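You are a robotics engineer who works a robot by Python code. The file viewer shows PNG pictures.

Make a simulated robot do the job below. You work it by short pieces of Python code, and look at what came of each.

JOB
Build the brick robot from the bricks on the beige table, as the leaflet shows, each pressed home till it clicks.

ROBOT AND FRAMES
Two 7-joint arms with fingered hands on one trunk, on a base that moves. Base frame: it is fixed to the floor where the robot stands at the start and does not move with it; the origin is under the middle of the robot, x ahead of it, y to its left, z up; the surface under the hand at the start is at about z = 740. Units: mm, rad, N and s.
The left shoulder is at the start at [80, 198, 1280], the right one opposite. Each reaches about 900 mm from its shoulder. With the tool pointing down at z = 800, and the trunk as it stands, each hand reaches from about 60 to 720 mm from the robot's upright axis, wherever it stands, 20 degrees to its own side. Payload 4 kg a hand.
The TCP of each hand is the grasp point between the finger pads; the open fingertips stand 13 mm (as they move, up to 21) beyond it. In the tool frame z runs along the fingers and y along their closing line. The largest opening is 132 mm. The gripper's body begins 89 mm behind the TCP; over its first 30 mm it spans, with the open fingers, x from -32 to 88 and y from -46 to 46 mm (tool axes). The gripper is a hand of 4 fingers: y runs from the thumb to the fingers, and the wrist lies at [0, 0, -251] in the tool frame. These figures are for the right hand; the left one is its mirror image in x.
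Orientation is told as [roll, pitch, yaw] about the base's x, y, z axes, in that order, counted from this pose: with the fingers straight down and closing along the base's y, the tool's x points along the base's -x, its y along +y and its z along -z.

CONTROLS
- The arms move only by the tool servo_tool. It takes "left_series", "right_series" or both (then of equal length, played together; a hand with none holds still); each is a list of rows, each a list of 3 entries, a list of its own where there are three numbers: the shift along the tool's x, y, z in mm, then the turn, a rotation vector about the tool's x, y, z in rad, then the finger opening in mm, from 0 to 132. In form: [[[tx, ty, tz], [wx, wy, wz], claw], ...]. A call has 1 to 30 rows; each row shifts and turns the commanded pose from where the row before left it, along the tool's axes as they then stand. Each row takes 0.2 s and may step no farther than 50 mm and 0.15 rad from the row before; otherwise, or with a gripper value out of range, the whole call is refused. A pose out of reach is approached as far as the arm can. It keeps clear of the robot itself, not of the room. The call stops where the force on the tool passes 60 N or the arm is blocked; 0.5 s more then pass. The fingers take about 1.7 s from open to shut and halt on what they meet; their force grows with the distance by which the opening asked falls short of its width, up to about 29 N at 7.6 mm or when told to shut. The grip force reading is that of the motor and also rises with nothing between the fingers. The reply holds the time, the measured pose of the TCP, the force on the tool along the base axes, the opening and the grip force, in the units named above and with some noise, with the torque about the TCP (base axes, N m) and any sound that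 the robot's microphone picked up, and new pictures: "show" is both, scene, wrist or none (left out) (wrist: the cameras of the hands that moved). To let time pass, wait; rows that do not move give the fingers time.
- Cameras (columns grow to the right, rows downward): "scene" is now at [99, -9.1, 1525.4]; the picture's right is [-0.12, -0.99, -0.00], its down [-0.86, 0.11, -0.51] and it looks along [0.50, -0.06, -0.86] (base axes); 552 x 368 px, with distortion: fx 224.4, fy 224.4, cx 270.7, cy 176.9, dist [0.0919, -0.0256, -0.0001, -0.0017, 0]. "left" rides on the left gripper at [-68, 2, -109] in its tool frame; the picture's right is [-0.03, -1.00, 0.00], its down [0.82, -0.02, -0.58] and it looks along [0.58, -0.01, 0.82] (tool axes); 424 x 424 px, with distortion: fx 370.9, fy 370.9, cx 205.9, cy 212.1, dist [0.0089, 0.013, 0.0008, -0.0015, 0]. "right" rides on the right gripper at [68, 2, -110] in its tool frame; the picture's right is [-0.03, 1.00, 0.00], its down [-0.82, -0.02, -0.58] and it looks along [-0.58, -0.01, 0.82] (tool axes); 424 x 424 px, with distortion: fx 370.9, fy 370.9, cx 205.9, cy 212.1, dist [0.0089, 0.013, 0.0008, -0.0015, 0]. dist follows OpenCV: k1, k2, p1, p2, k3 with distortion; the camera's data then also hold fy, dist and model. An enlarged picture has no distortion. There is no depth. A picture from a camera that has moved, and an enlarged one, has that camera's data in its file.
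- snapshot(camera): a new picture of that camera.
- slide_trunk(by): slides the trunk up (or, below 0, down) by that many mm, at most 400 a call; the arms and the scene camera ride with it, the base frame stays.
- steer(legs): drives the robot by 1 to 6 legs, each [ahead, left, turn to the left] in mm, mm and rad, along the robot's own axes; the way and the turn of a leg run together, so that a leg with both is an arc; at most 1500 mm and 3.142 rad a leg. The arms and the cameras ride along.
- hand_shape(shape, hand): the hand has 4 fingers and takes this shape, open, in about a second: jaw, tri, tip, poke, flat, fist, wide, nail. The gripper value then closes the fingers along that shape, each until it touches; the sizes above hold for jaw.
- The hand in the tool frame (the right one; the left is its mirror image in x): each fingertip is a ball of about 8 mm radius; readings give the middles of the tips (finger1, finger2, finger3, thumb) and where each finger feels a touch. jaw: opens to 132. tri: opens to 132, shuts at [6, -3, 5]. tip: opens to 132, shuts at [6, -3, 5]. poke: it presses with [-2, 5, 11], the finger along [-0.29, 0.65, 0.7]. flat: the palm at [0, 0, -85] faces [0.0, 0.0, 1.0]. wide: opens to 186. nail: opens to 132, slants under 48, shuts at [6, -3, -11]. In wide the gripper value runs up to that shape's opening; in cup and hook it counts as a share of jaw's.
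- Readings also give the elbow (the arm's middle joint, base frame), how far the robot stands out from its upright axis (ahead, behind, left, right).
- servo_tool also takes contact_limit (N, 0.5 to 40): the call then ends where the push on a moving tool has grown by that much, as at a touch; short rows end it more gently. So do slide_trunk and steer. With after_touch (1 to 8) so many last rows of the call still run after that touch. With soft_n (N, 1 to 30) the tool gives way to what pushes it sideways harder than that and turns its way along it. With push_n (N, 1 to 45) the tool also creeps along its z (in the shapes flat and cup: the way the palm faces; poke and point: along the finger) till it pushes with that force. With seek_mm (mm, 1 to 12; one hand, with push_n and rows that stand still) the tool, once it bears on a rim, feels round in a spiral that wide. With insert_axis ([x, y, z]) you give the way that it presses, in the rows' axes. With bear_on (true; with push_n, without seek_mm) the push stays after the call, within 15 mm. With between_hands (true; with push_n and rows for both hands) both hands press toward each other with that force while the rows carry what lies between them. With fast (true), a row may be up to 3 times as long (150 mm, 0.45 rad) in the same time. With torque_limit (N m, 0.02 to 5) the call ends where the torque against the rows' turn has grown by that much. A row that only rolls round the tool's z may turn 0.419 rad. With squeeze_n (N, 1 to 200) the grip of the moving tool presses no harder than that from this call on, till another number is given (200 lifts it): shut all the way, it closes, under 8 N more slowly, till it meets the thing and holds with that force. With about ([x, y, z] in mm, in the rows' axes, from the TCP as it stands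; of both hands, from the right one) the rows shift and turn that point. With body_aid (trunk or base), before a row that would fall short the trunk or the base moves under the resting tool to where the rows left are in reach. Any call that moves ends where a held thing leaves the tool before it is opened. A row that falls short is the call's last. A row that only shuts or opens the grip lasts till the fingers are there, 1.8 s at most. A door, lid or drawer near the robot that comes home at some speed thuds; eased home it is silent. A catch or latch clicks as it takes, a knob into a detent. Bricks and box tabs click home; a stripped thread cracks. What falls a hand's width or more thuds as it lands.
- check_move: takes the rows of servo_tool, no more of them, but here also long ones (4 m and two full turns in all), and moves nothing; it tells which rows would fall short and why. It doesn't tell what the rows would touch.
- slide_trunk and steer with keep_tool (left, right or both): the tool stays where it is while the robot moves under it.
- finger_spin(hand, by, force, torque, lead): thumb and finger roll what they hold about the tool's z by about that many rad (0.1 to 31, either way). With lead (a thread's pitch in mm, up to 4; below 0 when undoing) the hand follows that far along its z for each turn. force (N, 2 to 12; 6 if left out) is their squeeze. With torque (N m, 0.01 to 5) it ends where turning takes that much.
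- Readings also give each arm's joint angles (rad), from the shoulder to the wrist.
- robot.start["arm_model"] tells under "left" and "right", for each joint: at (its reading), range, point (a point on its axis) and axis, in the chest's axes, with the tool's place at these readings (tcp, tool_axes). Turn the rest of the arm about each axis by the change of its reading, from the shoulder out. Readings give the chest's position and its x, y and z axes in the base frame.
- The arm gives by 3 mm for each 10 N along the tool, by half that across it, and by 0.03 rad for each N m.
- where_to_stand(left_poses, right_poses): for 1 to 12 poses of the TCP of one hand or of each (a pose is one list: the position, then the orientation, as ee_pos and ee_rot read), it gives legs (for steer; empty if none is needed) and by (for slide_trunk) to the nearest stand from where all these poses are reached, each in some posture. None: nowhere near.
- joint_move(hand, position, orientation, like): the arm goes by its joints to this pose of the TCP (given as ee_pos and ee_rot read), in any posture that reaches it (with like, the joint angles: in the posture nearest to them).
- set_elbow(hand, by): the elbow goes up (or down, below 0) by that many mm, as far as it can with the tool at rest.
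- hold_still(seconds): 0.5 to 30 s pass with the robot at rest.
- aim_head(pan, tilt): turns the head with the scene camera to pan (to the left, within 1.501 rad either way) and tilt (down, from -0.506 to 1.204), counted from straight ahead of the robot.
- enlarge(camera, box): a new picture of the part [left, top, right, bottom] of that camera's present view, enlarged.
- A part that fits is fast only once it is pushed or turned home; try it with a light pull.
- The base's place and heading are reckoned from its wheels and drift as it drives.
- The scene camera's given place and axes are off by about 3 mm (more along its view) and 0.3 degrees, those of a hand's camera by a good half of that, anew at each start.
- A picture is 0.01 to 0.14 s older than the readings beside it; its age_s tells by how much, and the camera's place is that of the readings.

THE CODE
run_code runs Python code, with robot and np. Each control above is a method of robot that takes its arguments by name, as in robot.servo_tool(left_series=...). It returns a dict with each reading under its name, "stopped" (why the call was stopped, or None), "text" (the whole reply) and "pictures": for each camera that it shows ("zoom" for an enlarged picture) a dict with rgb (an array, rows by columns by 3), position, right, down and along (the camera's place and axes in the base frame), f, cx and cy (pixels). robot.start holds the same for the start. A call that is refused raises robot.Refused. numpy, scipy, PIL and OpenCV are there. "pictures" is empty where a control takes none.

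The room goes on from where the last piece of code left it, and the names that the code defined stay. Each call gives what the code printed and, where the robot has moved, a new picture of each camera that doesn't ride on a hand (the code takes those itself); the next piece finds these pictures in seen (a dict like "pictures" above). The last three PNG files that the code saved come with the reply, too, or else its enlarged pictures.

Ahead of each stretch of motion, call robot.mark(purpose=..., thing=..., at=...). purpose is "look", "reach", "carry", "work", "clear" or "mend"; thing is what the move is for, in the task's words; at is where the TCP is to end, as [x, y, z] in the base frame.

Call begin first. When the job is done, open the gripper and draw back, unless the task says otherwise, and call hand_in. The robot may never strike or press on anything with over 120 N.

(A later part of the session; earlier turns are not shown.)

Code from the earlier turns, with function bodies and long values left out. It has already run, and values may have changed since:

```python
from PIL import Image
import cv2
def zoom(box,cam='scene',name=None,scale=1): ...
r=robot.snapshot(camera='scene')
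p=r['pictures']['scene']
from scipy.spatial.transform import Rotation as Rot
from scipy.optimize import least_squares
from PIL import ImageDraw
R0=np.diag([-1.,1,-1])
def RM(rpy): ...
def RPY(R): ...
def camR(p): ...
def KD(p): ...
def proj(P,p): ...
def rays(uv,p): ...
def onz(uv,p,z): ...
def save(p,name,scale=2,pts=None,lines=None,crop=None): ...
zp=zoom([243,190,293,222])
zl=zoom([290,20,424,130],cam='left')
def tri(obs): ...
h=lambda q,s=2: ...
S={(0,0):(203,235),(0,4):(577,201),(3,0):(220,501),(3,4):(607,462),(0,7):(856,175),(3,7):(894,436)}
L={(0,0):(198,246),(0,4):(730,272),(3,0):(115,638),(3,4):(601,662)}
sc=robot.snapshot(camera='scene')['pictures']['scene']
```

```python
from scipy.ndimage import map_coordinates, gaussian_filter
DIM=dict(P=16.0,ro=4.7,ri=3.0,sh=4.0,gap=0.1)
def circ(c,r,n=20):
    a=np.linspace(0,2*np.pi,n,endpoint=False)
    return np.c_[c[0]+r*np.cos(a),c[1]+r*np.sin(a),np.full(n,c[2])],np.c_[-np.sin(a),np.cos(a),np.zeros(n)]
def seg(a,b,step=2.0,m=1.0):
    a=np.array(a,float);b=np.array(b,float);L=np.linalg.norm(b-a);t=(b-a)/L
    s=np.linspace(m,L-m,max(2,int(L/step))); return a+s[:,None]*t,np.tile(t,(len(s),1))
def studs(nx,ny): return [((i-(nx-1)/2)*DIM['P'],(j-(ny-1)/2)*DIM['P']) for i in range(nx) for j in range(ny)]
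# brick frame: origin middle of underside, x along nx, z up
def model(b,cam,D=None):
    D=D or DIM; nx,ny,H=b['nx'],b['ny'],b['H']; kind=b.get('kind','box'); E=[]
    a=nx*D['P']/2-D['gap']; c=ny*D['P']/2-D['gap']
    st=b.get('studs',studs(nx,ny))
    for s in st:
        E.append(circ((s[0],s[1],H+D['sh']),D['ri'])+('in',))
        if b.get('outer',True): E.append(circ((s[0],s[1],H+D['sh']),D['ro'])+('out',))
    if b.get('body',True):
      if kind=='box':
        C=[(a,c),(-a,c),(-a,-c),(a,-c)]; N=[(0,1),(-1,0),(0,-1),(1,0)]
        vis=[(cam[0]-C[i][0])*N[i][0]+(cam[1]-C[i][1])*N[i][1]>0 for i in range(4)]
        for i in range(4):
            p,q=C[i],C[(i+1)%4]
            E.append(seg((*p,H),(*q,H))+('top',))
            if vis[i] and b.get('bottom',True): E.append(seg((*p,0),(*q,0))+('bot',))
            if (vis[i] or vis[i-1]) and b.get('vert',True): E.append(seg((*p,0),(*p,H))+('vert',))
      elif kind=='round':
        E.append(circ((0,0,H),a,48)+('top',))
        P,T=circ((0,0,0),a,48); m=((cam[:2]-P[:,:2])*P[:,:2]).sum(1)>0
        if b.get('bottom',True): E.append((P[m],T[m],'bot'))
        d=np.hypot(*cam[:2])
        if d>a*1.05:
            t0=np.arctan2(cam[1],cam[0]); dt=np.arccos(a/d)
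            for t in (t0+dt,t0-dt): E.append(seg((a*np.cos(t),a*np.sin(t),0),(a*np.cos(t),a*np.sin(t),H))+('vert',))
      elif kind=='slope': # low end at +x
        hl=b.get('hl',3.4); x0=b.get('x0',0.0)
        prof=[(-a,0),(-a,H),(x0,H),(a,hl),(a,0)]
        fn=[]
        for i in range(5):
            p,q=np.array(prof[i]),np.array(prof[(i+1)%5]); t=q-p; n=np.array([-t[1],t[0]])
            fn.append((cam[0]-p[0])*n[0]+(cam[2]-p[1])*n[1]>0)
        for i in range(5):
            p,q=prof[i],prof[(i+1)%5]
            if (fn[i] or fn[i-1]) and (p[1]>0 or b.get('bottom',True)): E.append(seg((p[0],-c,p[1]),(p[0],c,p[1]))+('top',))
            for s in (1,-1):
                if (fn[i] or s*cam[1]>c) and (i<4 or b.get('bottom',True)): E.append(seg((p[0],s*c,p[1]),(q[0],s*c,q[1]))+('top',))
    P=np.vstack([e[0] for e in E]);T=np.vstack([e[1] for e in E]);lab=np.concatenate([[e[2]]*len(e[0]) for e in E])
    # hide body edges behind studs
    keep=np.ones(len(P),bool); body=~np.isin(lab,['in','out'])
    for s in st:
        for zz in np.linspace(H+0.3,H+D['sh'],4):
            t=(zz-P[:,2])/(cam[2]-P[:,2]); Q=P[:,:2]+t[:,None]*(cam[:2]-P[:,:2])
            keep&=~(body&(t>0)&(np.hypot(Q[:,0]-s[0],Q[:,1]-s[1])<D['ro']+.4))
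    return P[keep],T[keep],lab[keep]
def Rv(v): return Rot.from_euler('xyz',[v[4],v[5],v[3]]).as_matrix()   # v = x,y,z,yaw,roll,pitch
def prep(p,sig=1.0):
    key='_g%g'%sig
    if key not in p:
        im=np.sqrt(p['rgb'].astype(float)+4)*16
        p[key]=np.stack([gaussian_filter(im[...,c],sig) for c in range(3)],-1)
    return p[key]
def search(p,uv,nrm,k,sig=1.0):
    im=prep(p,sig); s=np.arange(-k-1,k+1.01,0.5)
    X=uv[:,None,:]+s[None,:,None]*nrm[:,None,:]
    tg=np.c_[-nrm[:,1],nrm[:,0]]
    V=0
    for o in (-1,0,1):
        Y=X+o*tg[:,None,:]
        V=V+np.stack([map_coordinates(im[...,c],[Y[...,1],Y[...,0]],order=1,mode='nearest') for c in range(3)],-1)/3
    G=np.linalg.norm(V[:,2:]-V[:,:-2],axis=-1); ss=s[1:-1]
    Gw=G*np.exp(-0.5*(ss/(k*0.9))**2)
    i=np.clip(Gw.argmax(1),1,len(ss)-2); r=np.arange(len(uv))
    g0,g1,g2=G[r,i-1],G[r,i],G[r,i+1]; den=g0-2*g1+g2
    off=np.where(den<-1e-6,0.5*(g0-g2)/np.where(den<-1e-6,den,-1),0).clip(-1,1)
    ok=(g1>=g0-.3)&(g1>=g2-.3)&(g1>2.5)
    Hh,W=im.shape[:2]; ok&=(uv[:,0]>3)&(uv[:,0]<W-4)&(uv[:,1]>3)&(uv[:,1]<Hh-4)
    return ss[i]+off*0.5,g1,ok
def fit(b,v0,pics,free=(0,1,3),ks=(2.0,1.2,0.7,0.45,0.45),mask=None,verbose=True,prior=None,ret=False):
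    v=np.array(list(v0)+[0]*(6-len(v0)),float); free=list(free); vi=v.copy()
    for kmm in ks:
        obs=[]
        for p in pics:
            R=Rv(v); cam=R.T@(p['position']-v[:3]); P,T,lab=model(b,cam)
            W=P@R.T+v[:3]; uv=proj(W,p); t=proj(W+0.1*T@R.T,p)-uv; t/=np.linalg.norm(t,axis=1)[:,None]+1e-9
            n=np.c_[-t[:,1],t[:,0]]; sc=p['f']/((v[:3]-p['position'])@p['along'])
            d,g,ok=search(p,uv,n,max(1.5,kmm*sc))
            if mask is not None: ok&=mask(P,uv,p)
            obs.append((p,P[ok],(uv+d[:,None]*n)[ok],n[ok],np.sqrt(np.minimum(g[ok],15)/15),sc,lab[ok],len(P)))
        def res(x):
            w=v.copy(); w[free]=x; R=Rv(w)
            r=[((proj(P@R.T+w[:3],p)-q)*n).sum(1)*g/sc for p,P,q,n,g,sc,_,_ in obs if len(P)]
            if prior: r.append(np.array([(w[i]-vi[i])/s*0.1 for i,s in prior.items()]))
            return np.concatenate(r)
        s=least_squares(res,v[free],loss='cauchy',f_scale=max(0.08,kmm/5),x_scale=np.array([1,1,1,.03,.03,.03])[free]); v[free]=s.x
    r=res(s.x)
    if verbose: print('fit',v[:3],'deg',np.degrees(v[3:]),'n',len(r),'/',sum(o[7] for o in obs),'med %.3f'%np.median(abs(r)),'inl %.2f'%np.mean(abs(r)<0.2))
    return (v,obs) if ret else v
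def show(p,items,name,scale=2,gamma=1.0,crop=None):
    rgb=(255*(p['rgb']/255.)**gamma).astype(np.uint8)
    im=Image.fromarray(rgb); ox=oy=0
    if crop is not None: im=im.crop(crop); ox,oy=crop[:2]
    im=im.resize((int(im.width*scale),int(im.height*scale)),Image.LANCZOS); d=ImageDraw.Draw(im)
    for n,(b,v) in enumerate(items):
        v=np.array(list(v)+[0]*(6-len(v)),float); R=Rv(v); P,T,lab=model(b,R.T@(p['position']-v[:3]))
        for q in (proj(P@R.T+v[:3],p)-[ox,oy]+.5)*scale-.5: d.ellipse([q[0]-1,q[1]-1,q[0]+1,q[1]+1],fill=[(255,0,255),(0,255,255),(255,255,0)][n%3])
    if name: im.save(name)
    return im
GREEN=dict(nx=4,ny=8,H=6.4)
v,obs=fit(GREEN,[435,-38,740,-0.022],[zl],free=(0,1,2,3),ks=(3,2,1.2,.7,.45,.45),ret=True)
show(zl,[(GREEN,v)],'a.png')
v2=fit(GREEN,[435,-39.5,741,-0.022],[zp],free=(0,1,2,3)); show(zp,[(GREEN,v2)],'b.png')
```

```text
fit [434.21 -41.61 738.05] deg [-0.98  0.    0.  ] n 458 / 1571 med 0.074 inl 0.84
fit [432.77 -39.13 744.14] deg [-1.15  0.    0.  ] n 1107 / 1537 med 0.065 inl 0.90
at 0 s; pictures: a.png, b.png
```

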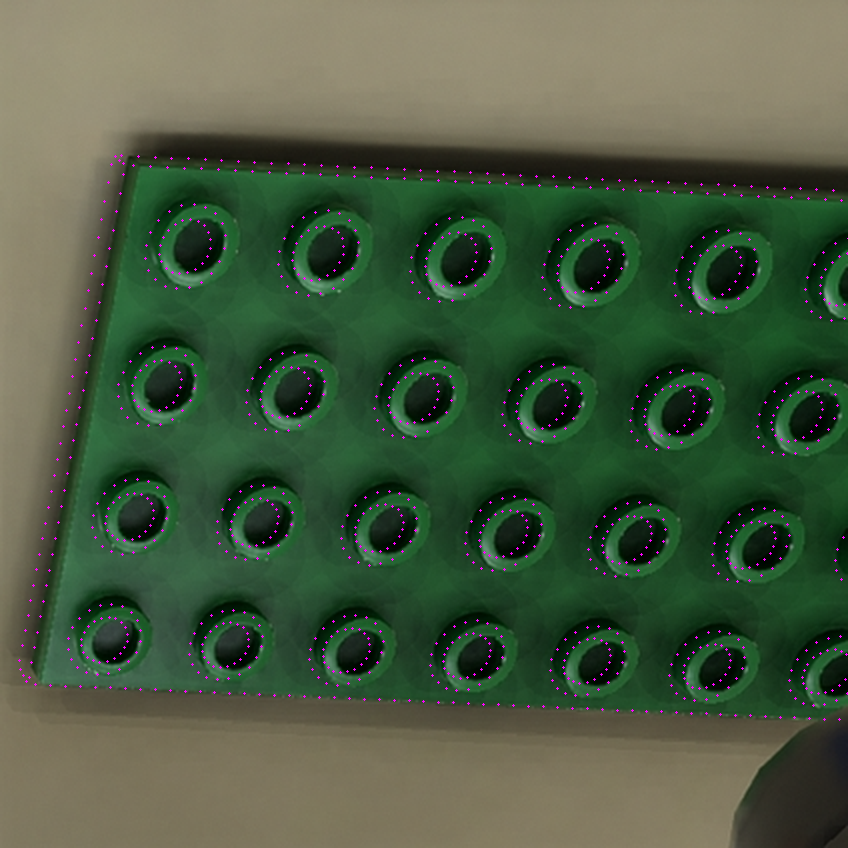

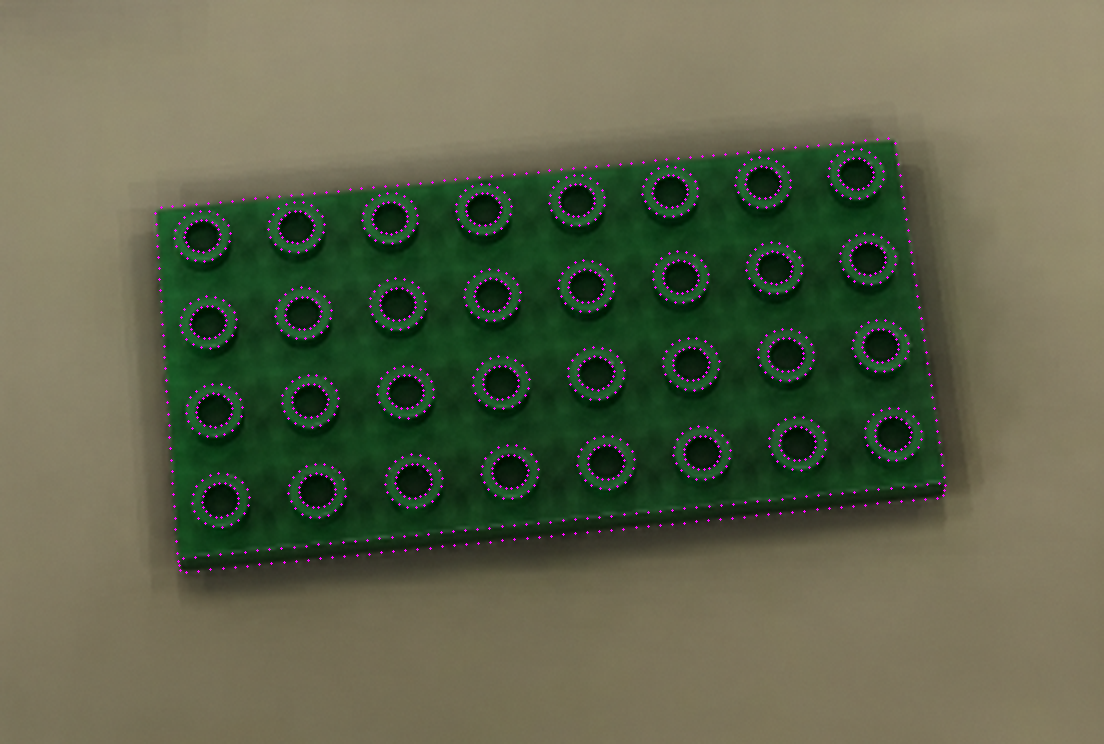

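```python
def coarse(b,v0,p,rng=5,step=0.5,dyaw=(0,),dz=(0,),mask=None,sigmm=0.3):
    v0=np.array(list(v0)+[0]*(6-len(v0)),float); sc=p['f']/((v0[:3]-p['position'])@p['along'])
    sig=round(max(0.8,sigmm*sc),1); im=prep(p,sig)
    gx=np.gradient(im,axis=1); gy=np.gradient(im,axis=0); Hh,W=im.shape[:2]
    best=(-1,None); g=np.arange(-rng,rng+1e-6,step); DX,DY=[a.ravel() for a in np.meshgrid(g,g)]
    for dzz in dz:
      for dy in dyaw:
        v=v0.copy(); v[3]+=dy; v[2]+=dzz; R=Rv(v); P,T,lab=model(b,R.T@(p['position']-v[:3]))
        Wp=P@R.T+v[:3]; uv=proj(Wp,p)
        if mask is not None:
            m=mask(P,uv,p); P,T,Wp,uv=P[m],T[m],Wp[m],uv[m]
        t=proj(Wp+0.1*T@R.T,p)-uv; t/=np.linalg.norm(t,axis=1)[:,None]+1e-9; n=np.c_[-t[:,1],t[:,0]]
        jx=proj(Wp+[1,0,0],p)-uv; jy=proj(Wp+[0,1,0],p)-uv
        U=uv[None]+DX[:,None,None]*jx[None]+DY[:,None,None]*jy[None]
        ix=np.rint(U[...,0]).astype(int); iy=np.rint(U[...,1]).astype(int); ok=(ix>=0)&(ix<W)&(iy>=0)&(iy<Hh)
        ix=ix.clip(0,W-1); iy=iy.clip(0,Hh-1)
        Gn=np.linalg.norm(gx[iy,ix]*n[None,:,0,None]+gy[iy,ix]*n[None,:,1,None],axis=-1)
        s=(np.sqrt(Gn*sig)*ok).sum(1)/np.maximum(ok.sum(1),0.3*len(P)); i=s.argmax()
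        if s[i]>best[0]: w=v.copy(); w[0]+=DX[i]; w[1]+=DY[i]; best=(s[i],w)
    return best[1]
v=coarse(GREEN,[435,-42,739,-0.02],zl); print(v)
v,obs=fit(GREEN,v,[zl],free=(0,1,2,3),ks=(1,.7,.45,.45),ret=True)
p,P,q,n,g,sc,lab,_=obs[0]
r=((proj(P@Rv(v).T+v[:3],p)-q)*n).sum(1)/sc
for l in set(lab): print(l,np.median(r[lab==l]),np.std(r[lab==l]))
show(zl,[(GREEN,v)],'a.png')
zz=zoom([292,28,362,98],cam='left'); show(zz,[(GREEN,v)],'b.png'); save(zz,'c.png')
```

```text
[434.5  -43.   739.    -0.02   0.     0.  ]
fit [434.66 -42.64 739.9 ] deg [-1.05  0.    0.  ] n 899 / 1571 med 0.062 inl 0.93
top 0.10140430568290877 0.13111241463128825
vert 0.256052170522915 0.1911807534150657
out 0.07621768055455774 0.08245736973729344
in 0.039706131539532806 0.06512560274625404
bot 0.04435409572964088 0.1034134258996463
at 0 s; pictures: a.png, b.png, c.png
```

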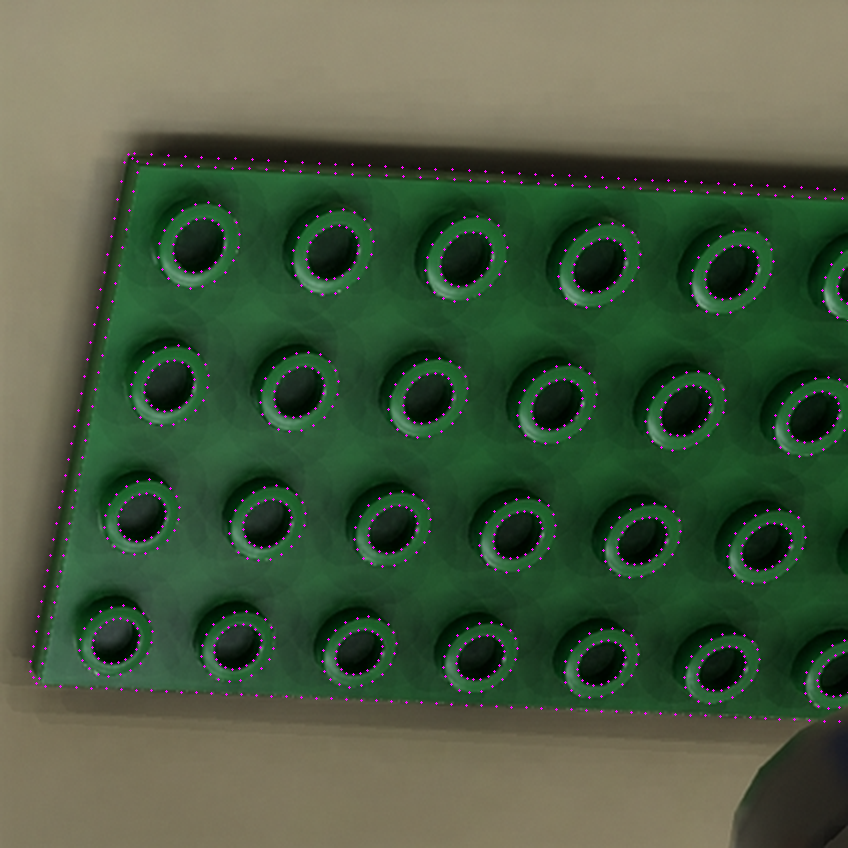

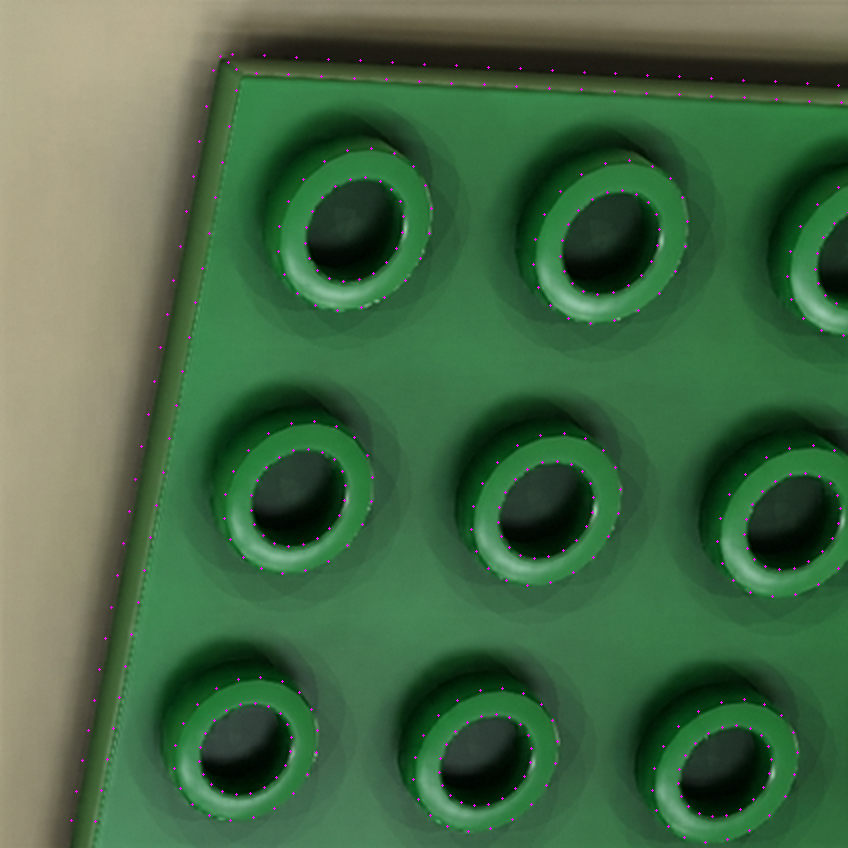

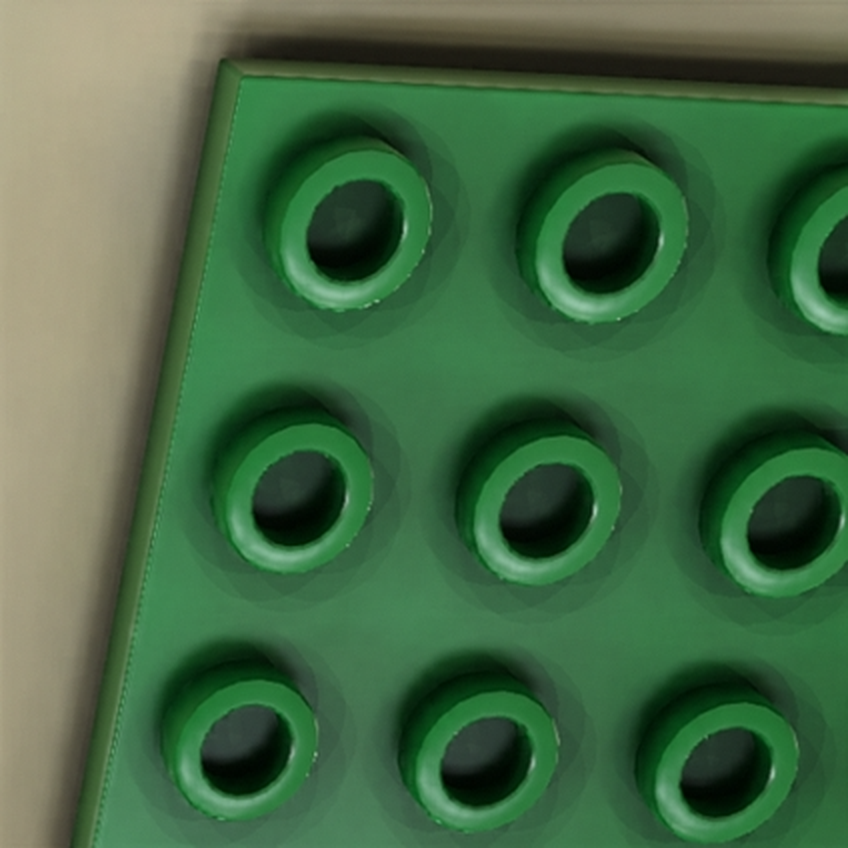

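```python
DIM.update(ro=4.65,ri=2.97,sh=4.4,gap=0.15)
HB=19.2;HP=6.4
B22=dict(nx=2,ny=2,H=HB);B24=dict(nx=2,ny=4,H=HB);B26=dict(nx=2,ny=6,H=HB);P28=dict(nx=2,ny=8,H=HP)
RND=dict(nx=2,ny=2,H=HB,kind='round');EYE=dict(nx=1,ny=1,H=HB,kind='round');TILE=dict(nx=2,ny=2,H=HP,studs=[])
SLP=dict(nx=2,ny=2,H=HB,kind='slope',studs=[(-8,-8),(-8,8)])
def campic(cam): return robot.snapshot(camera=cam)['pictures'][cam]
def zoomat(cam,X,half,base=None):
    base=base or campic(cam); c=proj(X,base)[0]; sc=base['f']/((np.array(X)-base['position'])@base['along']); hw=max(half*sc,8)
    Hh,W=base['rgb'].shape[:2]; hx=hw*W/Hh
    hx=min(hx,W/2); hw=min(hw,Hh/2)
    cx=np.clip(c[0],hx,W-hx); cy=np.clip(c[1],hw,Hh-hw)
    return zoom([int(cx-hx),int(cy-hw),int(cx+hx),int(cy+hw)],cam=cam)
def mosaic(ims,name,cols=3):
    w=max(i.width for i in ims);hh=max(i.height for i in ims); rows=-(-len(ims)//cols)
    M=Image.new('RGB',(w*min(cols,len(ims)),hh*rows))
    for k,i in enumerate(ims): M.paste(i,((k%cols)*w,(k//cols)*hh))
    M.save(name)
init=dict(black1=(B22,492,399,90),slopeL=(SLP,441,164,360),blue6=(B26,562,72,180),red1=(EYE,603,-18,0),tile=(TILE,455,-218,90),or24=(B24,445,-360,180),rnd=(RND,669,-377,90),slopeR=(SLP,746,-443,360),w22=(B22,566,-174,90))
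SC={};ims=[]
for k,(b,x,y,sym) in init.items():
    z=zoomat('scene',[x,y,750],max(b['ny']*8+12,36),sc)
    v=coarse(b,[x,y,743,0],z,rng=8,step=1,dyaw=np.radians(np.arange(0,max(sym,1),4)),sigmm=0.5)
    print(k,end=' '); v=fit(b,v,[z],free=(0,1,3) if sym else (0,1)); SC[k]=v
    ims.append(show(z,[(b,v)],None,scale=1,gamma=0.7))
mosaic(ims,'a.png')
```

```text
Traceback (most recent call last):
  File "code10", line 22, in <module>
    z=zoomat('scene',[x,y,750],max(b['ny']*8+12,36),sc)
  File "code10", line 9, in zoomat
    base=base or campic(cam); c=proj(X,base)[0]; sc=base['f']/((np.array(X)-base['position'])@base['along']); hw=max(half*sc,8)
                                ~~~~^^^^^^^^
  File "code6", line 16, in proj
    P=np.atleast_2d(np.array(P,float)); Q=(P-p['position'])@camR(p).T
                                             ~^^^^^^^^^^^^
IndexError: invalid index to scalar variable.
at 0 s; pictures: none, as the robot has not moved
```

```python
scn=campic('scene')
SC={};ims=[]
for k,(b,x,y,sym) in init.items():
    z=zoomat('scene',[x,y,750],max(b['ny']*8+12,36),scn)
    v=coarse(b,[x,y,743,0],z,rng=8,step=1,dyaw=np.radians(np.arange(0,max(sym,1),4)),sigmm=0.5)
    print(k,end=' '); v=fit(b,v,[z],free=(0,1,3) if sym else (0,1)); SC[k]=v
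    ims.append(show(z,[(b,v)],None,scale=1,gamma=0.7))
mosaic(ims,'a.png')
```

```text
black1 fit [486.47 393.98 743.  ] deg [32.98  0.    0.  ] n 181 / 273 med 0.049 inl 0.98
slopeL fit [440.26 165.28 743.  ] deg [35.84  0.    0.  ] n 133 / 211 med 0.062 inl 0.97
blue6 fit [555.43  70.58 743.  ] deg [157.8   0.    0. ] n 294 / 693 med 0.054 inl 0.92
red1 fit [599.41 -18.45 743.  ] deg [0. 0. 0.] n 53 / 127 med 0.058 inl 0.85
tile fit [ 451.01 -219.07  743.  ] deg [37.82  0.    0.  ] n 57 / 99 med 0.043 inl 0.98
or24 fit [ 446.14 -359.92  743.  ] deg [141.73   0.     0.  ] n 322 / 481 med 0.055 inl 0.99
rnd fit [ 662.52 -375.24  743.  ] deg [45.19  0.    0.  ] n 134 / 235 med 0.069 inl 0.94
slopeR fit [ 739.6  -441.29  743.  ] deg [144.92   0.     0.  ] n 107 / 173 med 0.061 inl 0.95
w22 fit [ 562.28 -172.55  743.  ] deg [31.  0.  0.] n 209 / 277 med 0.055 inl 0.99
at 0 s; pictures: a.png
```

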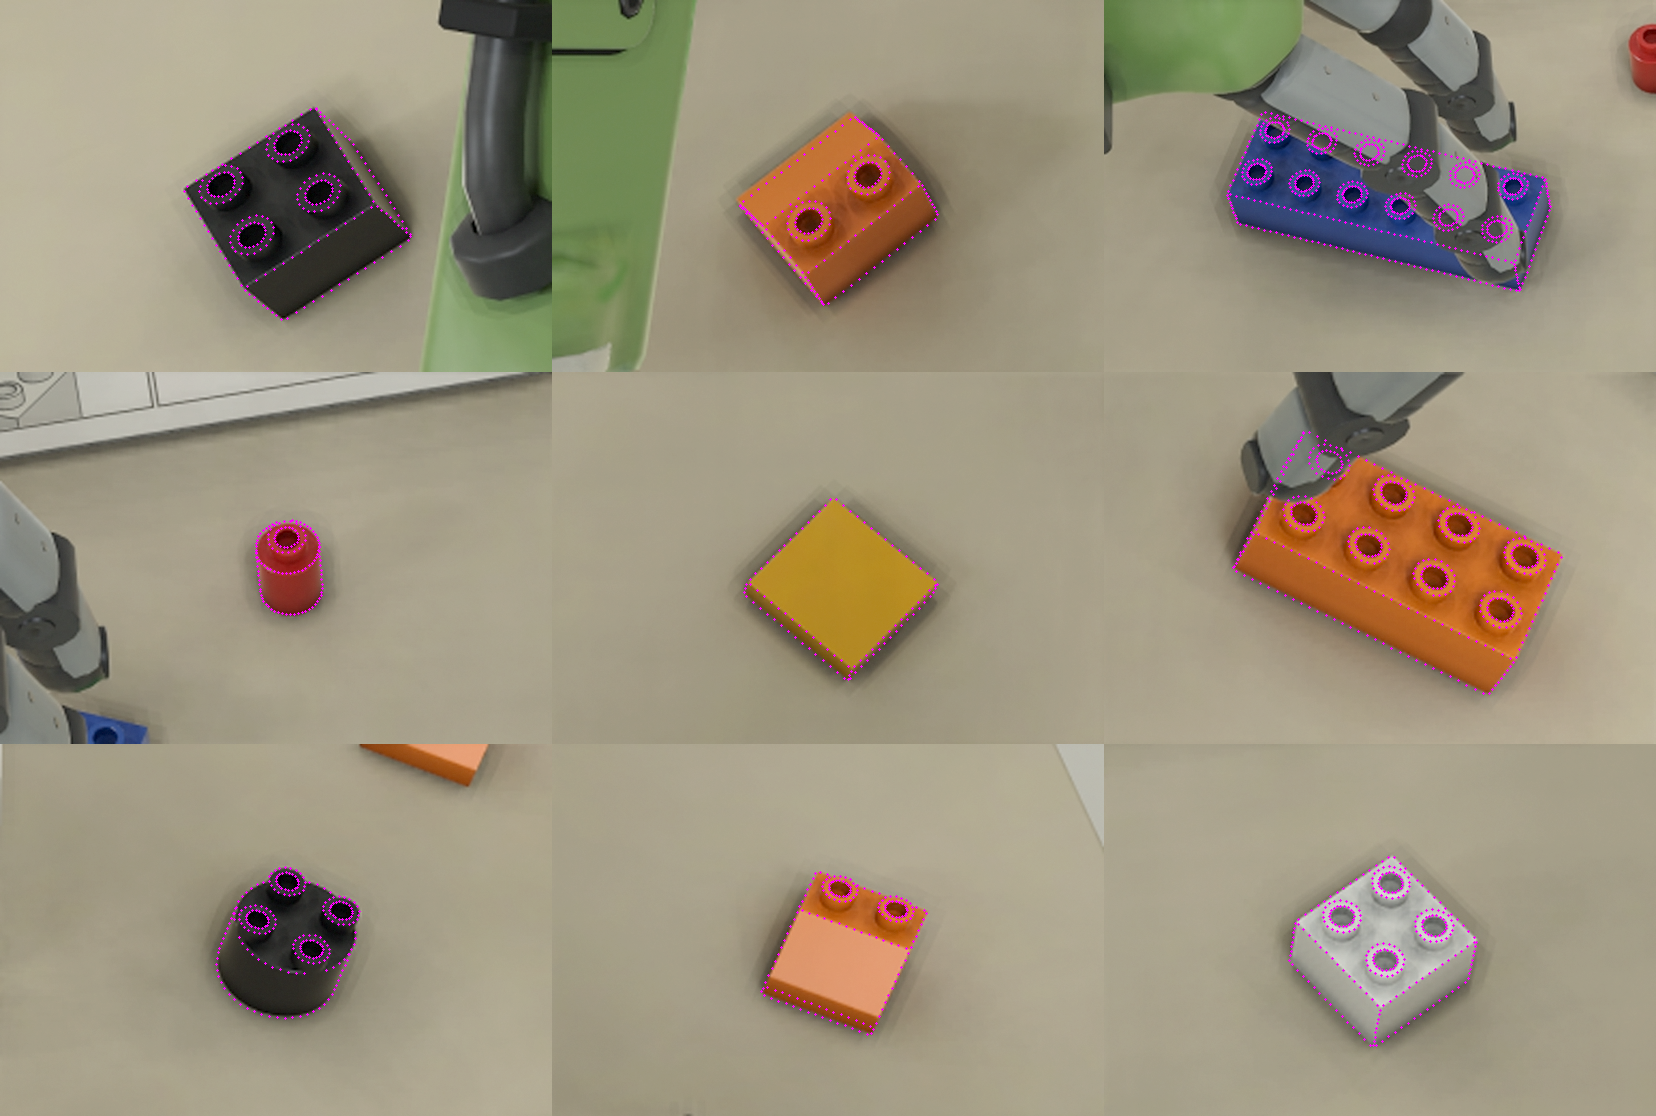

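```python
rp=campic('right'); RC={}; ims=[]
w=onz(h((128,325)),rp,755)[0]; print(w)
for k,b,v0 in [('or24',B24,SC['or24']),('tile',TILE,SC['tile']),('rnd',RND,SC['rnd']),('slopeR',SLP,SC['slopeR']),('w24',B24,[w[0],w[1],740,np.radians(140),0,0])]:
    v0=np.array(v0,float); v0[2]=740
    z=zoomat('right',v0[:3]+[0,0,10],b['ny']*8+16,rp)
    v=coarse(b,v0,z,rng=8,step=0.7,dyaw=np.radians(np.arange(-6,7,2)),sigmm=0.4)
    print(k,end=' '); v=fit(b,v,[z],free=(0,1,2,3)); RC[k]=v
    ims.append(show(z,[(b,v)],None,scale=1.2,gamma=0.8))
mosaic(ims,'a.png')
AM=robot.start['arm_model']
def fk(hand,q,chest=(1.6,-0.1,1280.4)):
    m=AM[hand]; R=np.eye(3); t=np.zeros(3); pts=[]
    for i in range(7):
        a=R@np.array(m['axis'][i]); p=R@np.array(m['point'][i])+t; pts.append(p)
        Ri=Rot.from_rotvec(a/np.linalg.norm(a)*(q[i]-m['at'][i])).as_matrix()
        R=Ri@R; t=Ri@(t-p)+p
    return R@np.array(m['tcp'])+t+chest, R@np.array(m['tool_axes']).T, np.array(pts)+chest
def ik(hand,pos,R,q0,chest=(1.6,-0.1,1280.4)):
    lo,hi=np.array(AM[hand]['range']).T; q0=np.clip(q0,lo+.02,hi-.02)
    def f(q):
        p,Rq,_=fk(hand,q,chest); return np.r_[p-pos,200*Rot.from_matrix(Rq@R.T).as_rotvec(),0.5*(q-q0)]
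    s=least_squares(f,q0,bounds=(lo+.01,hi-.01)); return s.x,np.linalg.norm(f(s.x)[:6])
print(fk('left',robot.start['left_joint angles'])[0],fk('right',robot.start['right_joint angles'])[0])
```

```text
[ 489.13 -468.95  755.  ]
or24 fit [ 449.53 -361.95  738.77] deg [141.72   0.     0.  ] n 418 / 485 med 0.043 inl 0.99
tile fit [ 455.15 -220.2   737.23] deg [37.8  0.   0. ] n 77 / 99 med 0.026 inl 0.94
rnd fit [ 668.92 -377.8   735.77] deg [45.17  0.    0.  ] n 187 / 228 med 0.043 inl 0.94
slopeR fit [ 747.52 -444.83  734.97] deg [144.88   0.     0.  ] n 139 / 194 med 0.046 inl 0.99
w24 fit [ 494.1  -469.9   738.78] deg [136.42   0.     0.  ] n 390 / 451 med 0.048 inl 0.96
[446.84  98.62 942.07] [ 404.57 -339.49  942.59]
at 0 s; pictures: a.png
```

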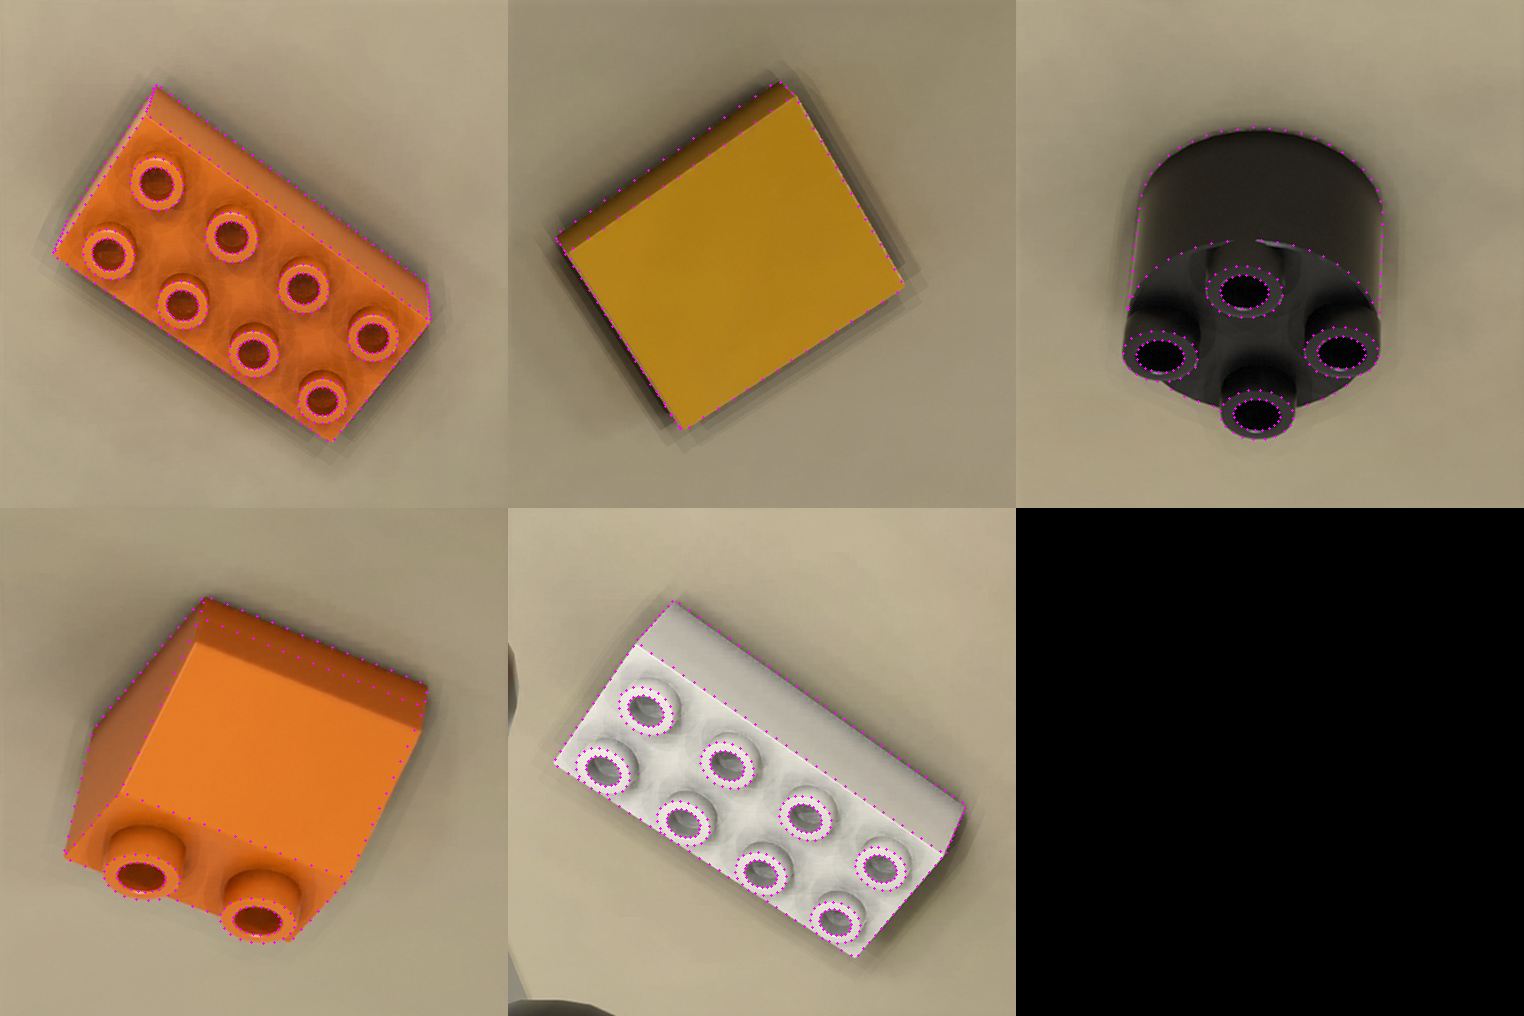

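```python
SLP['hl']=6.4
# leaflet: bottom right corner and a point high on right edge
print('leaf bottom R',onz(h((643,297)),scn,743),onz(h((490,583)),rp,740))
bl=onz(h((470,322)),scn,743)[0]; br=onz(h((643,297)),scn,743)[0]; u=(bl-br)/np.linalg.norm(bl-br)
# top corners: assume edges square to the bottom edge
for nm,uv,o in (('TR',(646,141),br),):
    d=rays(h(uv),scn)[0]; t=((o-scn['position'])@u)/(d@u); TR=scn['position']+t*d; print(nm,TR)
d=rays(h((412,169)),scn)[0]; t=(TR[2]-scn['position'][2])/d[2]; print('TL',scn['position']+t*d)
print('table front',onz([h((0,549)),h((390,487)),h((740,442))],scn,743))
print('base front',onz([h((540,561)),h((441,620))],scn,250))
poses={'left':[('black1',(488,393,757),33+90),('blue6',(557,68,757),68),('plate',(669,310,750),90),('slopeL',(442,163,757),36),('tgt',(435,-42,765),90),('tgthi',(435,-42,900),90),('tgt180',(435,-10,765),180)],
'right':[('or24',(449,-362,757),52),('rnd',(665,-377,757),45),('slopeR',(742,-443,757),-35),('w24',(493,-470,757),46),('tile',(454,-220,750),38),('red',(601,-20,757),0),('tgt',(435,-42,800),90),('tgthi',(435,-42,920),90),('tgt-',(435,-42,800),-90)]}
for dx,dy,dz in ((0,0,0),(0,0,-150),(80,0,-150),(120,0,-100),(120,0,-200),(100,-50,-150),(150,0,-100)):
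    s=''
    for hd in poses:
        for n,p,y in poses[hd]:
            q0=np.array(robot.start[hd+'_joint angles']); q0[6]+=np.radians(y)*(1 if hd=='left' else -1)
            q,e=ik(hd,np.array(p),RM([0,0,np.radians(y)]),q0,chest=(1.6+dx,dy,1280.4+dz))
            if e>1: s+=' %s:%s %.0f'%(hd[0],n,e)
    print(dx,dy,dz,s)
print(robot.where_to_stand(left_poses=[list(p)+[0,0,np.radians(y)] for n,p,y in poses['left']],right_poses=[list(p)+[0,0,np.radians(y)] for n,p,y in poses['right']])['text'])
```

```text
leaf bottom R [[ 670.8  -301.76  743.  ]] [[ 675.07 -300.49  740.  ]]
TR [ 833.2  -293.54  997.52]
TL [807.8  131.3  997.52]
table front [[ 317.36  788.21  743.  ]
 [ 327.68  222.04  743.  ]
 [ 330.81 -394.4   743.  ]]
base front [[234.08 -21.1  250.  ]
 [141.29 228.27 250.  ]]
0 0 0  l:plate 10 r:rnd 15 r:slopeR 75
0 0 -150  l:tgthi 33 r:slopeR 45 r:tgthi 63
80 0 -150  l:tgthi 58 r:tgt 6 r:tgthi 73 r:tgt- 6
120 0 -100  l:tgthi 34 r:tgthi 45
120 0 -200  l:black1 6 l:slopeL 11 l:tgt 13 l:tgthi 89 l:tgt180 15 r:or24 11 r:tile 6 r:tgt 34 r:tgthi 98 r:tgt- 34
100 -50 -150  l:tgthi 62 r:tgt 5 r:tgthi 73 r:tgt- 5
150 0 -100  l:tgthi 35 r:tgthi 45
legs: [[375.0, -75.0, 0.0]]
by: 0.0
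at 0 s; pictures: scene
```

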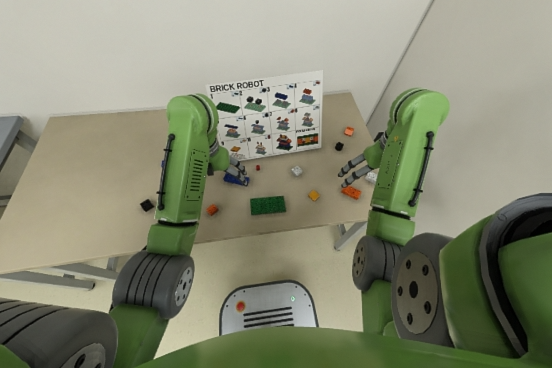

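```python
for dx,dy,dz in ((60,0,0),(90,0,0),(120,0,0),(90,-30,0),(150,0,0),(120,0,-40),(100,0,60)):
    s=''
    for hd in poses:
        for n,p,y in poses[hd]:
            q0=np.array(robot.start[hd+'_joint angles']); q0[6]+=np.radians(y)*(1 if hd=='left' else -1)
            q,e=ik(hd,np.array(p),RM([0,0,np.radians(y)]),q0,chest=(1.6+dx,dy,1280.4+dz))
            if e>1: s+=' %s:%s %.0f'%(hd[0],n,e)
            if (dx,dy,dz)==(120,0,0): print('   ',hd,n,q)
    print(dx,dy,dz,s)
def onerow(hd,p,yaw,st=robot.start):
    R=RM(st[hd+'_ee_rot']); d=R.T@(np.array(p)-st[hd+'_ee_pos']); w=Rot.from_matrix(R.T@RM([0,0,yaw])).as_rotvec()
    return [[d.tolist(),w.tolist(),132]]
for dx in (0,110):
  for hd in poses:
    for n,p,y in poses[hd]:
        r=robot.check_move(**{hd+'_series':onerow(hd,np.array(p)-[dx,0,0],np.radians(y if y<179 else 179))})
        print(dx,hd,n,'|',r['text'][:330].replace('\n',' '))
```

```text
1.24  2.39  2.15  0.05]
    left tgthi [-0.8  -0.57  1.32  1.31  1.86  2.85 -0.49]
    left tgt180 [-0.72 -0.6   1.01  1.31  2.4   2.15  1.55]
    right or24 [ 0.59 -0.68  1.07  1.3   2.43  2.08 -0.63]
    right rnd [ 0.37  0.24  0.66  0.68  2.52  1.93 -0.21]
    right slopeR [ 0.43  1.14 -0.21  0.33  2.72  1.47  1.33]
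    right w24 [ 0.75 -0.26  0.98  0.95  2.45  2.05 -0.67]
    right tile [ 0.09 -0.8   1.    1.47  2.45  2.06  0.12]
    right red [-0.42 -0.05  0.8   0.93  2.45  2.06  1.29]
    right tgt [-0.58 -0.65  0.94  1.58  2.25  2.38 -0.31]
    right tgthi [-0.58 -0.9   1.52  1.44  1.86  2.85 -0.7 ]
    right tgt- [-0.58 -0.65  0.94  1.58  2.25  2.38  2.83]
120 0 0  r:slopeR 5
90 -30 0  r:slopeR 15
150 0 0 
120 0 -40  r:tgthi 13
100 0 60  r:slopeR 35
0 left black1 | every row is in reach left fingertips at the last pose, as now bent (base frame): [[416.0, 368.0, 751.0], [435.0, 338.0, 751.0], [559.0, 419.0, 752.0], [540.0, 449.0, 752.0]]
0 left blue6 | every row is in reach left fingertips at the last pose, as now bent (base frame): [[494.0, 113.0, 752.0], [481.0, 79.0, 752.0], [618.0, 24.0, 752.0], [631.0, 57.0, 752.0]]
0 left plate | left hand would fall short: row 1 (row 1: the arm is stretched; short by 16.0 mm and 0.07 rad; the last pose is in reach with the trunk moved by -50.0 mm; with body_aid the robot looks for a place from which the rows are in reach) left fingertips at the last pose, as now bent (base frame): [[594.0, 328.0, 745.0], [594.0, 292.0, 
0 left slopeL | every row is in reach left fingertips at the last pose, as now bent (base frame): [[412.0, 234.0, 751.0], [383.0, 213.0, 751.0], [470.0, 93.0, 752.0], [499.0, 114.0, 752.0]]
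0 left tgt | every row is in reach left fingertips at the last pose, as now bent (base frame): [[360.0, -23.0, 760.0], [360.0, -59.0, 760.0], [508.0, -60.0, 760.0], [508.0, -24.0, 760.0]]
0 left tgthi | every row is in reach left fingertips at the last pose, as now bent (base frame): [[360.0, -23.0, 895.0], [360.0, -59.0, 895.0], [508.0, -59.0, 895.0], [508.0, -23.0, 895.0]]
0 left tgt180 | every row is in reach left fingertips at the last pose, as now bent (base frame): [[415.0, -83.0, 760.0], [451.0, -84.0, 760.0], [453.0, 64.0, 760.0], [417.0, 65.0, 760.0]]
0 right or24 | every row is in reach right fingertips at the last pose, as now bent (base frame): [[380.0, -329.0, 753.0], [402.0, -301.0, 753.0], [518.0, -392.0, 753.0], [496.0, -421.0, 753.0]]
0 right rnd | right hand would fall short: row 1 (row 1: the arm is stretched; short by 23.0 mm and 0.052 rad; the last pose is in reach with the trunk moved by -100.0 mm; with body_aid the robot looks for a place from which the rows are in reach) right fingertips at the last pose, as now bent (base frame): [[600.0, -336.0, 753.0], [625.0, -3
0 right slopeR | right hand would fall short: row 1 (row 1: the arm is stretched; short by 112.0 mm and 0.175 rad; no clear posture reaches the last pose from here; it does with the base 200.0 mm ahead and 0.0 to the left; with body_aid the robot looks for a place from which the rows are in reach) right fingertips at the last pose, as now bent (
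0 right w24 | every row is in reach right fingertips at the last pose, as now bent (base frame): [[427.0, -430.0, 753.0], [452.0, -404.0, 753.0], [558.0, -507.0, 753.0], [533.0, -533.0, 753.0]]
0 right tile | every row is in reach right fingertips at the last pose, as now bent (base frame): [[394.0, -172.0, 746.0], [423.0, -149.0, 746.0], [514.0, -266.0, 746.0], [485.0, -288.0, 746.0]]
0 right red | every row is in reach right fingertips at the last pose, as now bent (base frame): [[583.0, 55.0, 753.0], [619.0, 55.0, 753.0], [619.0, -93.0, 753.0], [583.0, -93.0, 753.0]]
0 right tgt | every row is in reach right fingertips at the last pose, as now bent (base frame): [[361.0, -59.0, 796.0], [361.0, -23.0, 796.0], [509.0, -23.0, 796.0], [509.0, -59.0, 796.0]]
0 right tgthi | every row is in reach right fingertips at the last pose, as now bent (base frame): [[361.0, -59.0, 916.0], [361.0, -23.0, 916.0], [509.0, -23.0, 916.0], [509.0, -59.0, 916.0]]
0 right tgt- | every row is in reach right fingertips at the last pose, as now bent (base frame): [[509.0, -23.0, 796.0], [509.0, -59.0, 796.0], [361.0, -59.0, 796.0], [361.0, -23.0, 796.0]]
110 left black1 | every row is in reach left fingertips at the last pose, as now bent (base frame): [[306.0, 368.0, 751.0], [325.0, 338.0, 751.0], [449.0, 419.0, 751.0], [430.0, 449.0, 751.0]]
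110 left blue6 | every row is in reach left fingertips at the last pose, as now bent (base frame): [[384.0, 113.0, 752.0], [371.0, 80.0, 752.0], [508.0, 24.0, 752.0], [521.0, 57.0, 752.0]]
110 left plate | every row is in reach left fingertips at the last pose, as now bent (base frame): [[484.0, 328.0, 745.0], [484.0, 292.0, 745.0], [632.0, 292.0, 745.0], [632.0, 328.0, 745.0]]
110 left slopeL | every row is in reach left fingertips at the last pose, as now bent (base frame): [[302.0, 234.0, 751.0], [273.0, 213.0, 751.0], [360.0, 93.0, 752.0], [389.0, 114.0, 752.0]]
110 left tgt | every row is in reach left fingertips at the last pose, as now bent (base frame): [[250.0, -23.0, 759.0], [250.0, -59.0, 759.0], [398.0, -59.0, 760.0], [398.0, -23.0, 760.0]]
110 left tgthi | every row is in reach left fingertips at the last pose, as now bent (base frame): [[250.0, -23.0, 894.0], [250.0, -59.0, 894.0], [398.0, -59.0, 895.0], [398.0, -23.0, 895.0]]
110 left tgt180 | every row is in reach left fingertips at the last pose, as now bent (base frame): [[305.0, -83.0, 760.0], [341.0, -84.0, 760.0], [343.0, 64.0, 760.0], [307.0, 65.0, 760.0]]
110 right or24 | every row is in reach right fingertips at the last pose, as now bent (base frame): [[270.0, -329.0, 753.0], [292.0, -301.0, 753.0], [408.0, -392.0, 753.0], [386.0, -420.0, 753.0]]
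110 right rnd | every row is in reach right fingertips at the last pose, as now bent (base frame): [[490.0, -336.0, 753.0], [515.0, -311.0, 753.0], [620.0, -416.0, 753.0], [594.0, -441.0, 753.0]]
110 right slopeR | right hand would fall short: row 1 (row 1: the arm is stretched; short by 16.0 mm and 0.035 rad; the last pose is in reach with the trunk moved by -50.0 mm; with body_aid the robot looks for a place from which the rows are in reach) right fingertips at the last pose, as now bent (base frame): [[660.0, -371.0, 753.0], [689.0, -39
110 right w24 | every row is in reach right fingertips at the last pose, as now bent (base frame): [[317.0, -430.0, 753.0], [342.0, -404.0, 753.0], [448.0, -507.0, 753.0], [423.0, -533.0, 753.0]]
110 right tile | every row is in reach right fingertips at the last pose, as now bent (base frame): [[284.0, -171.0, 746.0], [313.0, -149.0, 746.0], [404.0, -266.0, 746.0], [375.0, -288.0, 746.0]]
110 right red | every row is in reach right fingertips at the last pose, as now bent (base frame): [[473.0, 55.0, 753.0], [509.0, 55.0, 753.0], [509.0, -93.0, 753.0], [473.0, -93.0, 753.0]]
110 right tgt | right hand would fall short: row 1 (row 1: the arm would meet the robot's body; short by 278.0 mm and 1.274 rad; another posture of the arm reaches the last pose; with body_aid the robot looks for a place from which the rows are in reach) right fingertips at the last pose, as now bent (base frame): [[251.0, -59.0, 796.0], [251.0
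110 right tgthi | right hand would fall short: row 1 (row 1: the arm would meet the robot's body; short by 270.0 mm and 1.379 rad; another posture of the arm reaches the last pose; with body_aid the robot looks for a place from which the rows are in reach) right fingertips at the last pose, as now bent (base frame): [[251.0, -59.0, 916.0], [251.0
110 right tgt- | right hand would fall short: row 1 (row 1: the arm would meet the robot's body; short by 265.0 mm and 1.204 rad; another posture of the arm reaches the last pose; with body_aid the robot looks for a place from which the rows are in reach) right fingertips at the last pose, as now bent (base frame): [[399.0, -23.0, 796.0], [399.0
at 0 s; pictures: scene
```

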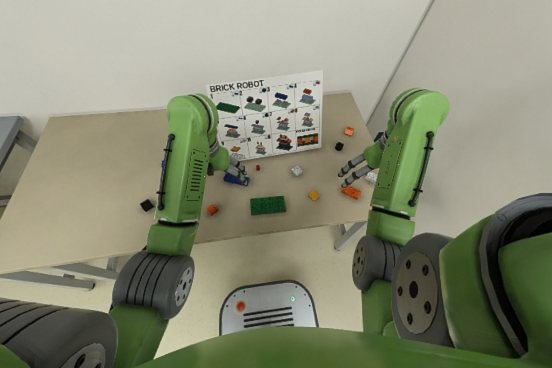

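```python
print(onz([h((675,498)),h((185,575)),h((730,450))],scn,0))
for p,y in (((295,-22,765),90),((295,-22,910),90),((295,-70,765),90),((295,22,910),90),((295,-70,860),90),((305,183,757),36),((348,413,757),123)):
    r=robot.check_move(left_series=onerow('left',p,np.radians(y))); print(p,r['text'][:150].replace('\n',' '))
r=robot.check_move(right_series=onerow('right',(742-140,-443+20,757),np.radians(-35))); print(r['text'][:200])
r=robot.check_move(right_series=onerow('right',(742-140,-443+20,757),np.radians(145))); print(r['text'][:200])
z=zoom([200,215,400,345]); save(z,'a.png',1.6)
```

```text
[[ 391.85 -485.08    0.  ]
 [ 373.85 1007.69    0.  ]
 [ 527.15 -716.68    0.  ]]
(295, -22, 765) every row is in reach left fingertips at the last pose, as now bent (base frame): [[220.0, -3.0, 759.0], [220.0, -39.0, 759.0], [368.0, -39.0, 760.0],
(295, -22, 910) every row is in reach left fingertips at the last pose, as now bent (base frame): [[220.0, -3.0, 904.0], [220.0, -39.0, 904.0], [368.0, -39.0, 905.0],
(295, -70, 765) every row is in reach left fingertips at the last pose, as now bent (base frame): [[220.0, -51.0, 759.0], [220.0, -87.0, 759.0], [368.0, -87.0, 760.0]
(295, 22, 910) every row is in reach left fingertips at the last pose, as now bent (base frame): [[220.0, 41.0, 904.0], [220.0, 5.0, 904.0], [368.0, 5.0, 905.0], [36
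(295, -70, 860) every row is in reach left fingertips at the last pose, as now bent (base frame): [[220.0, -51.0, 854.0], [220.0, -87.0, 854.0], [368.0, -87.0, 855.0]
(305, 183, 757) every row is in reach left fingertips at the last pose, as now bent (base frame): [[275.0, 254.0, 751.0], [246.0, 233.0, 751.0], [333.0, 113.0, 751.0]
(348, 413, 757) every row is in reach left fingertips at the last pose, as now bent (base frame): [[276.0, 388.0, 751.0], [295.0, 358.0, 751.0], [419.0, 439.0, 751.0]
every row is in reach
right fingertips at the last pose, as now bent (base frame): [[630.0, -351.0, 753.0], [659.0, -372.0, 753.0], [574.0, -493.0, 753.0], [545.0, -472.0, 753.0]]
every row is in reach
right fingertips at the last pose, as now bent (base frame): [[574.0, -493.0, 753.0], [545.0, -472.0, 753.0], [630.0, -351.0, 753.0], [659.0, -372.0, 753.0]]
at 0 s; pictures: scene, a.png
```

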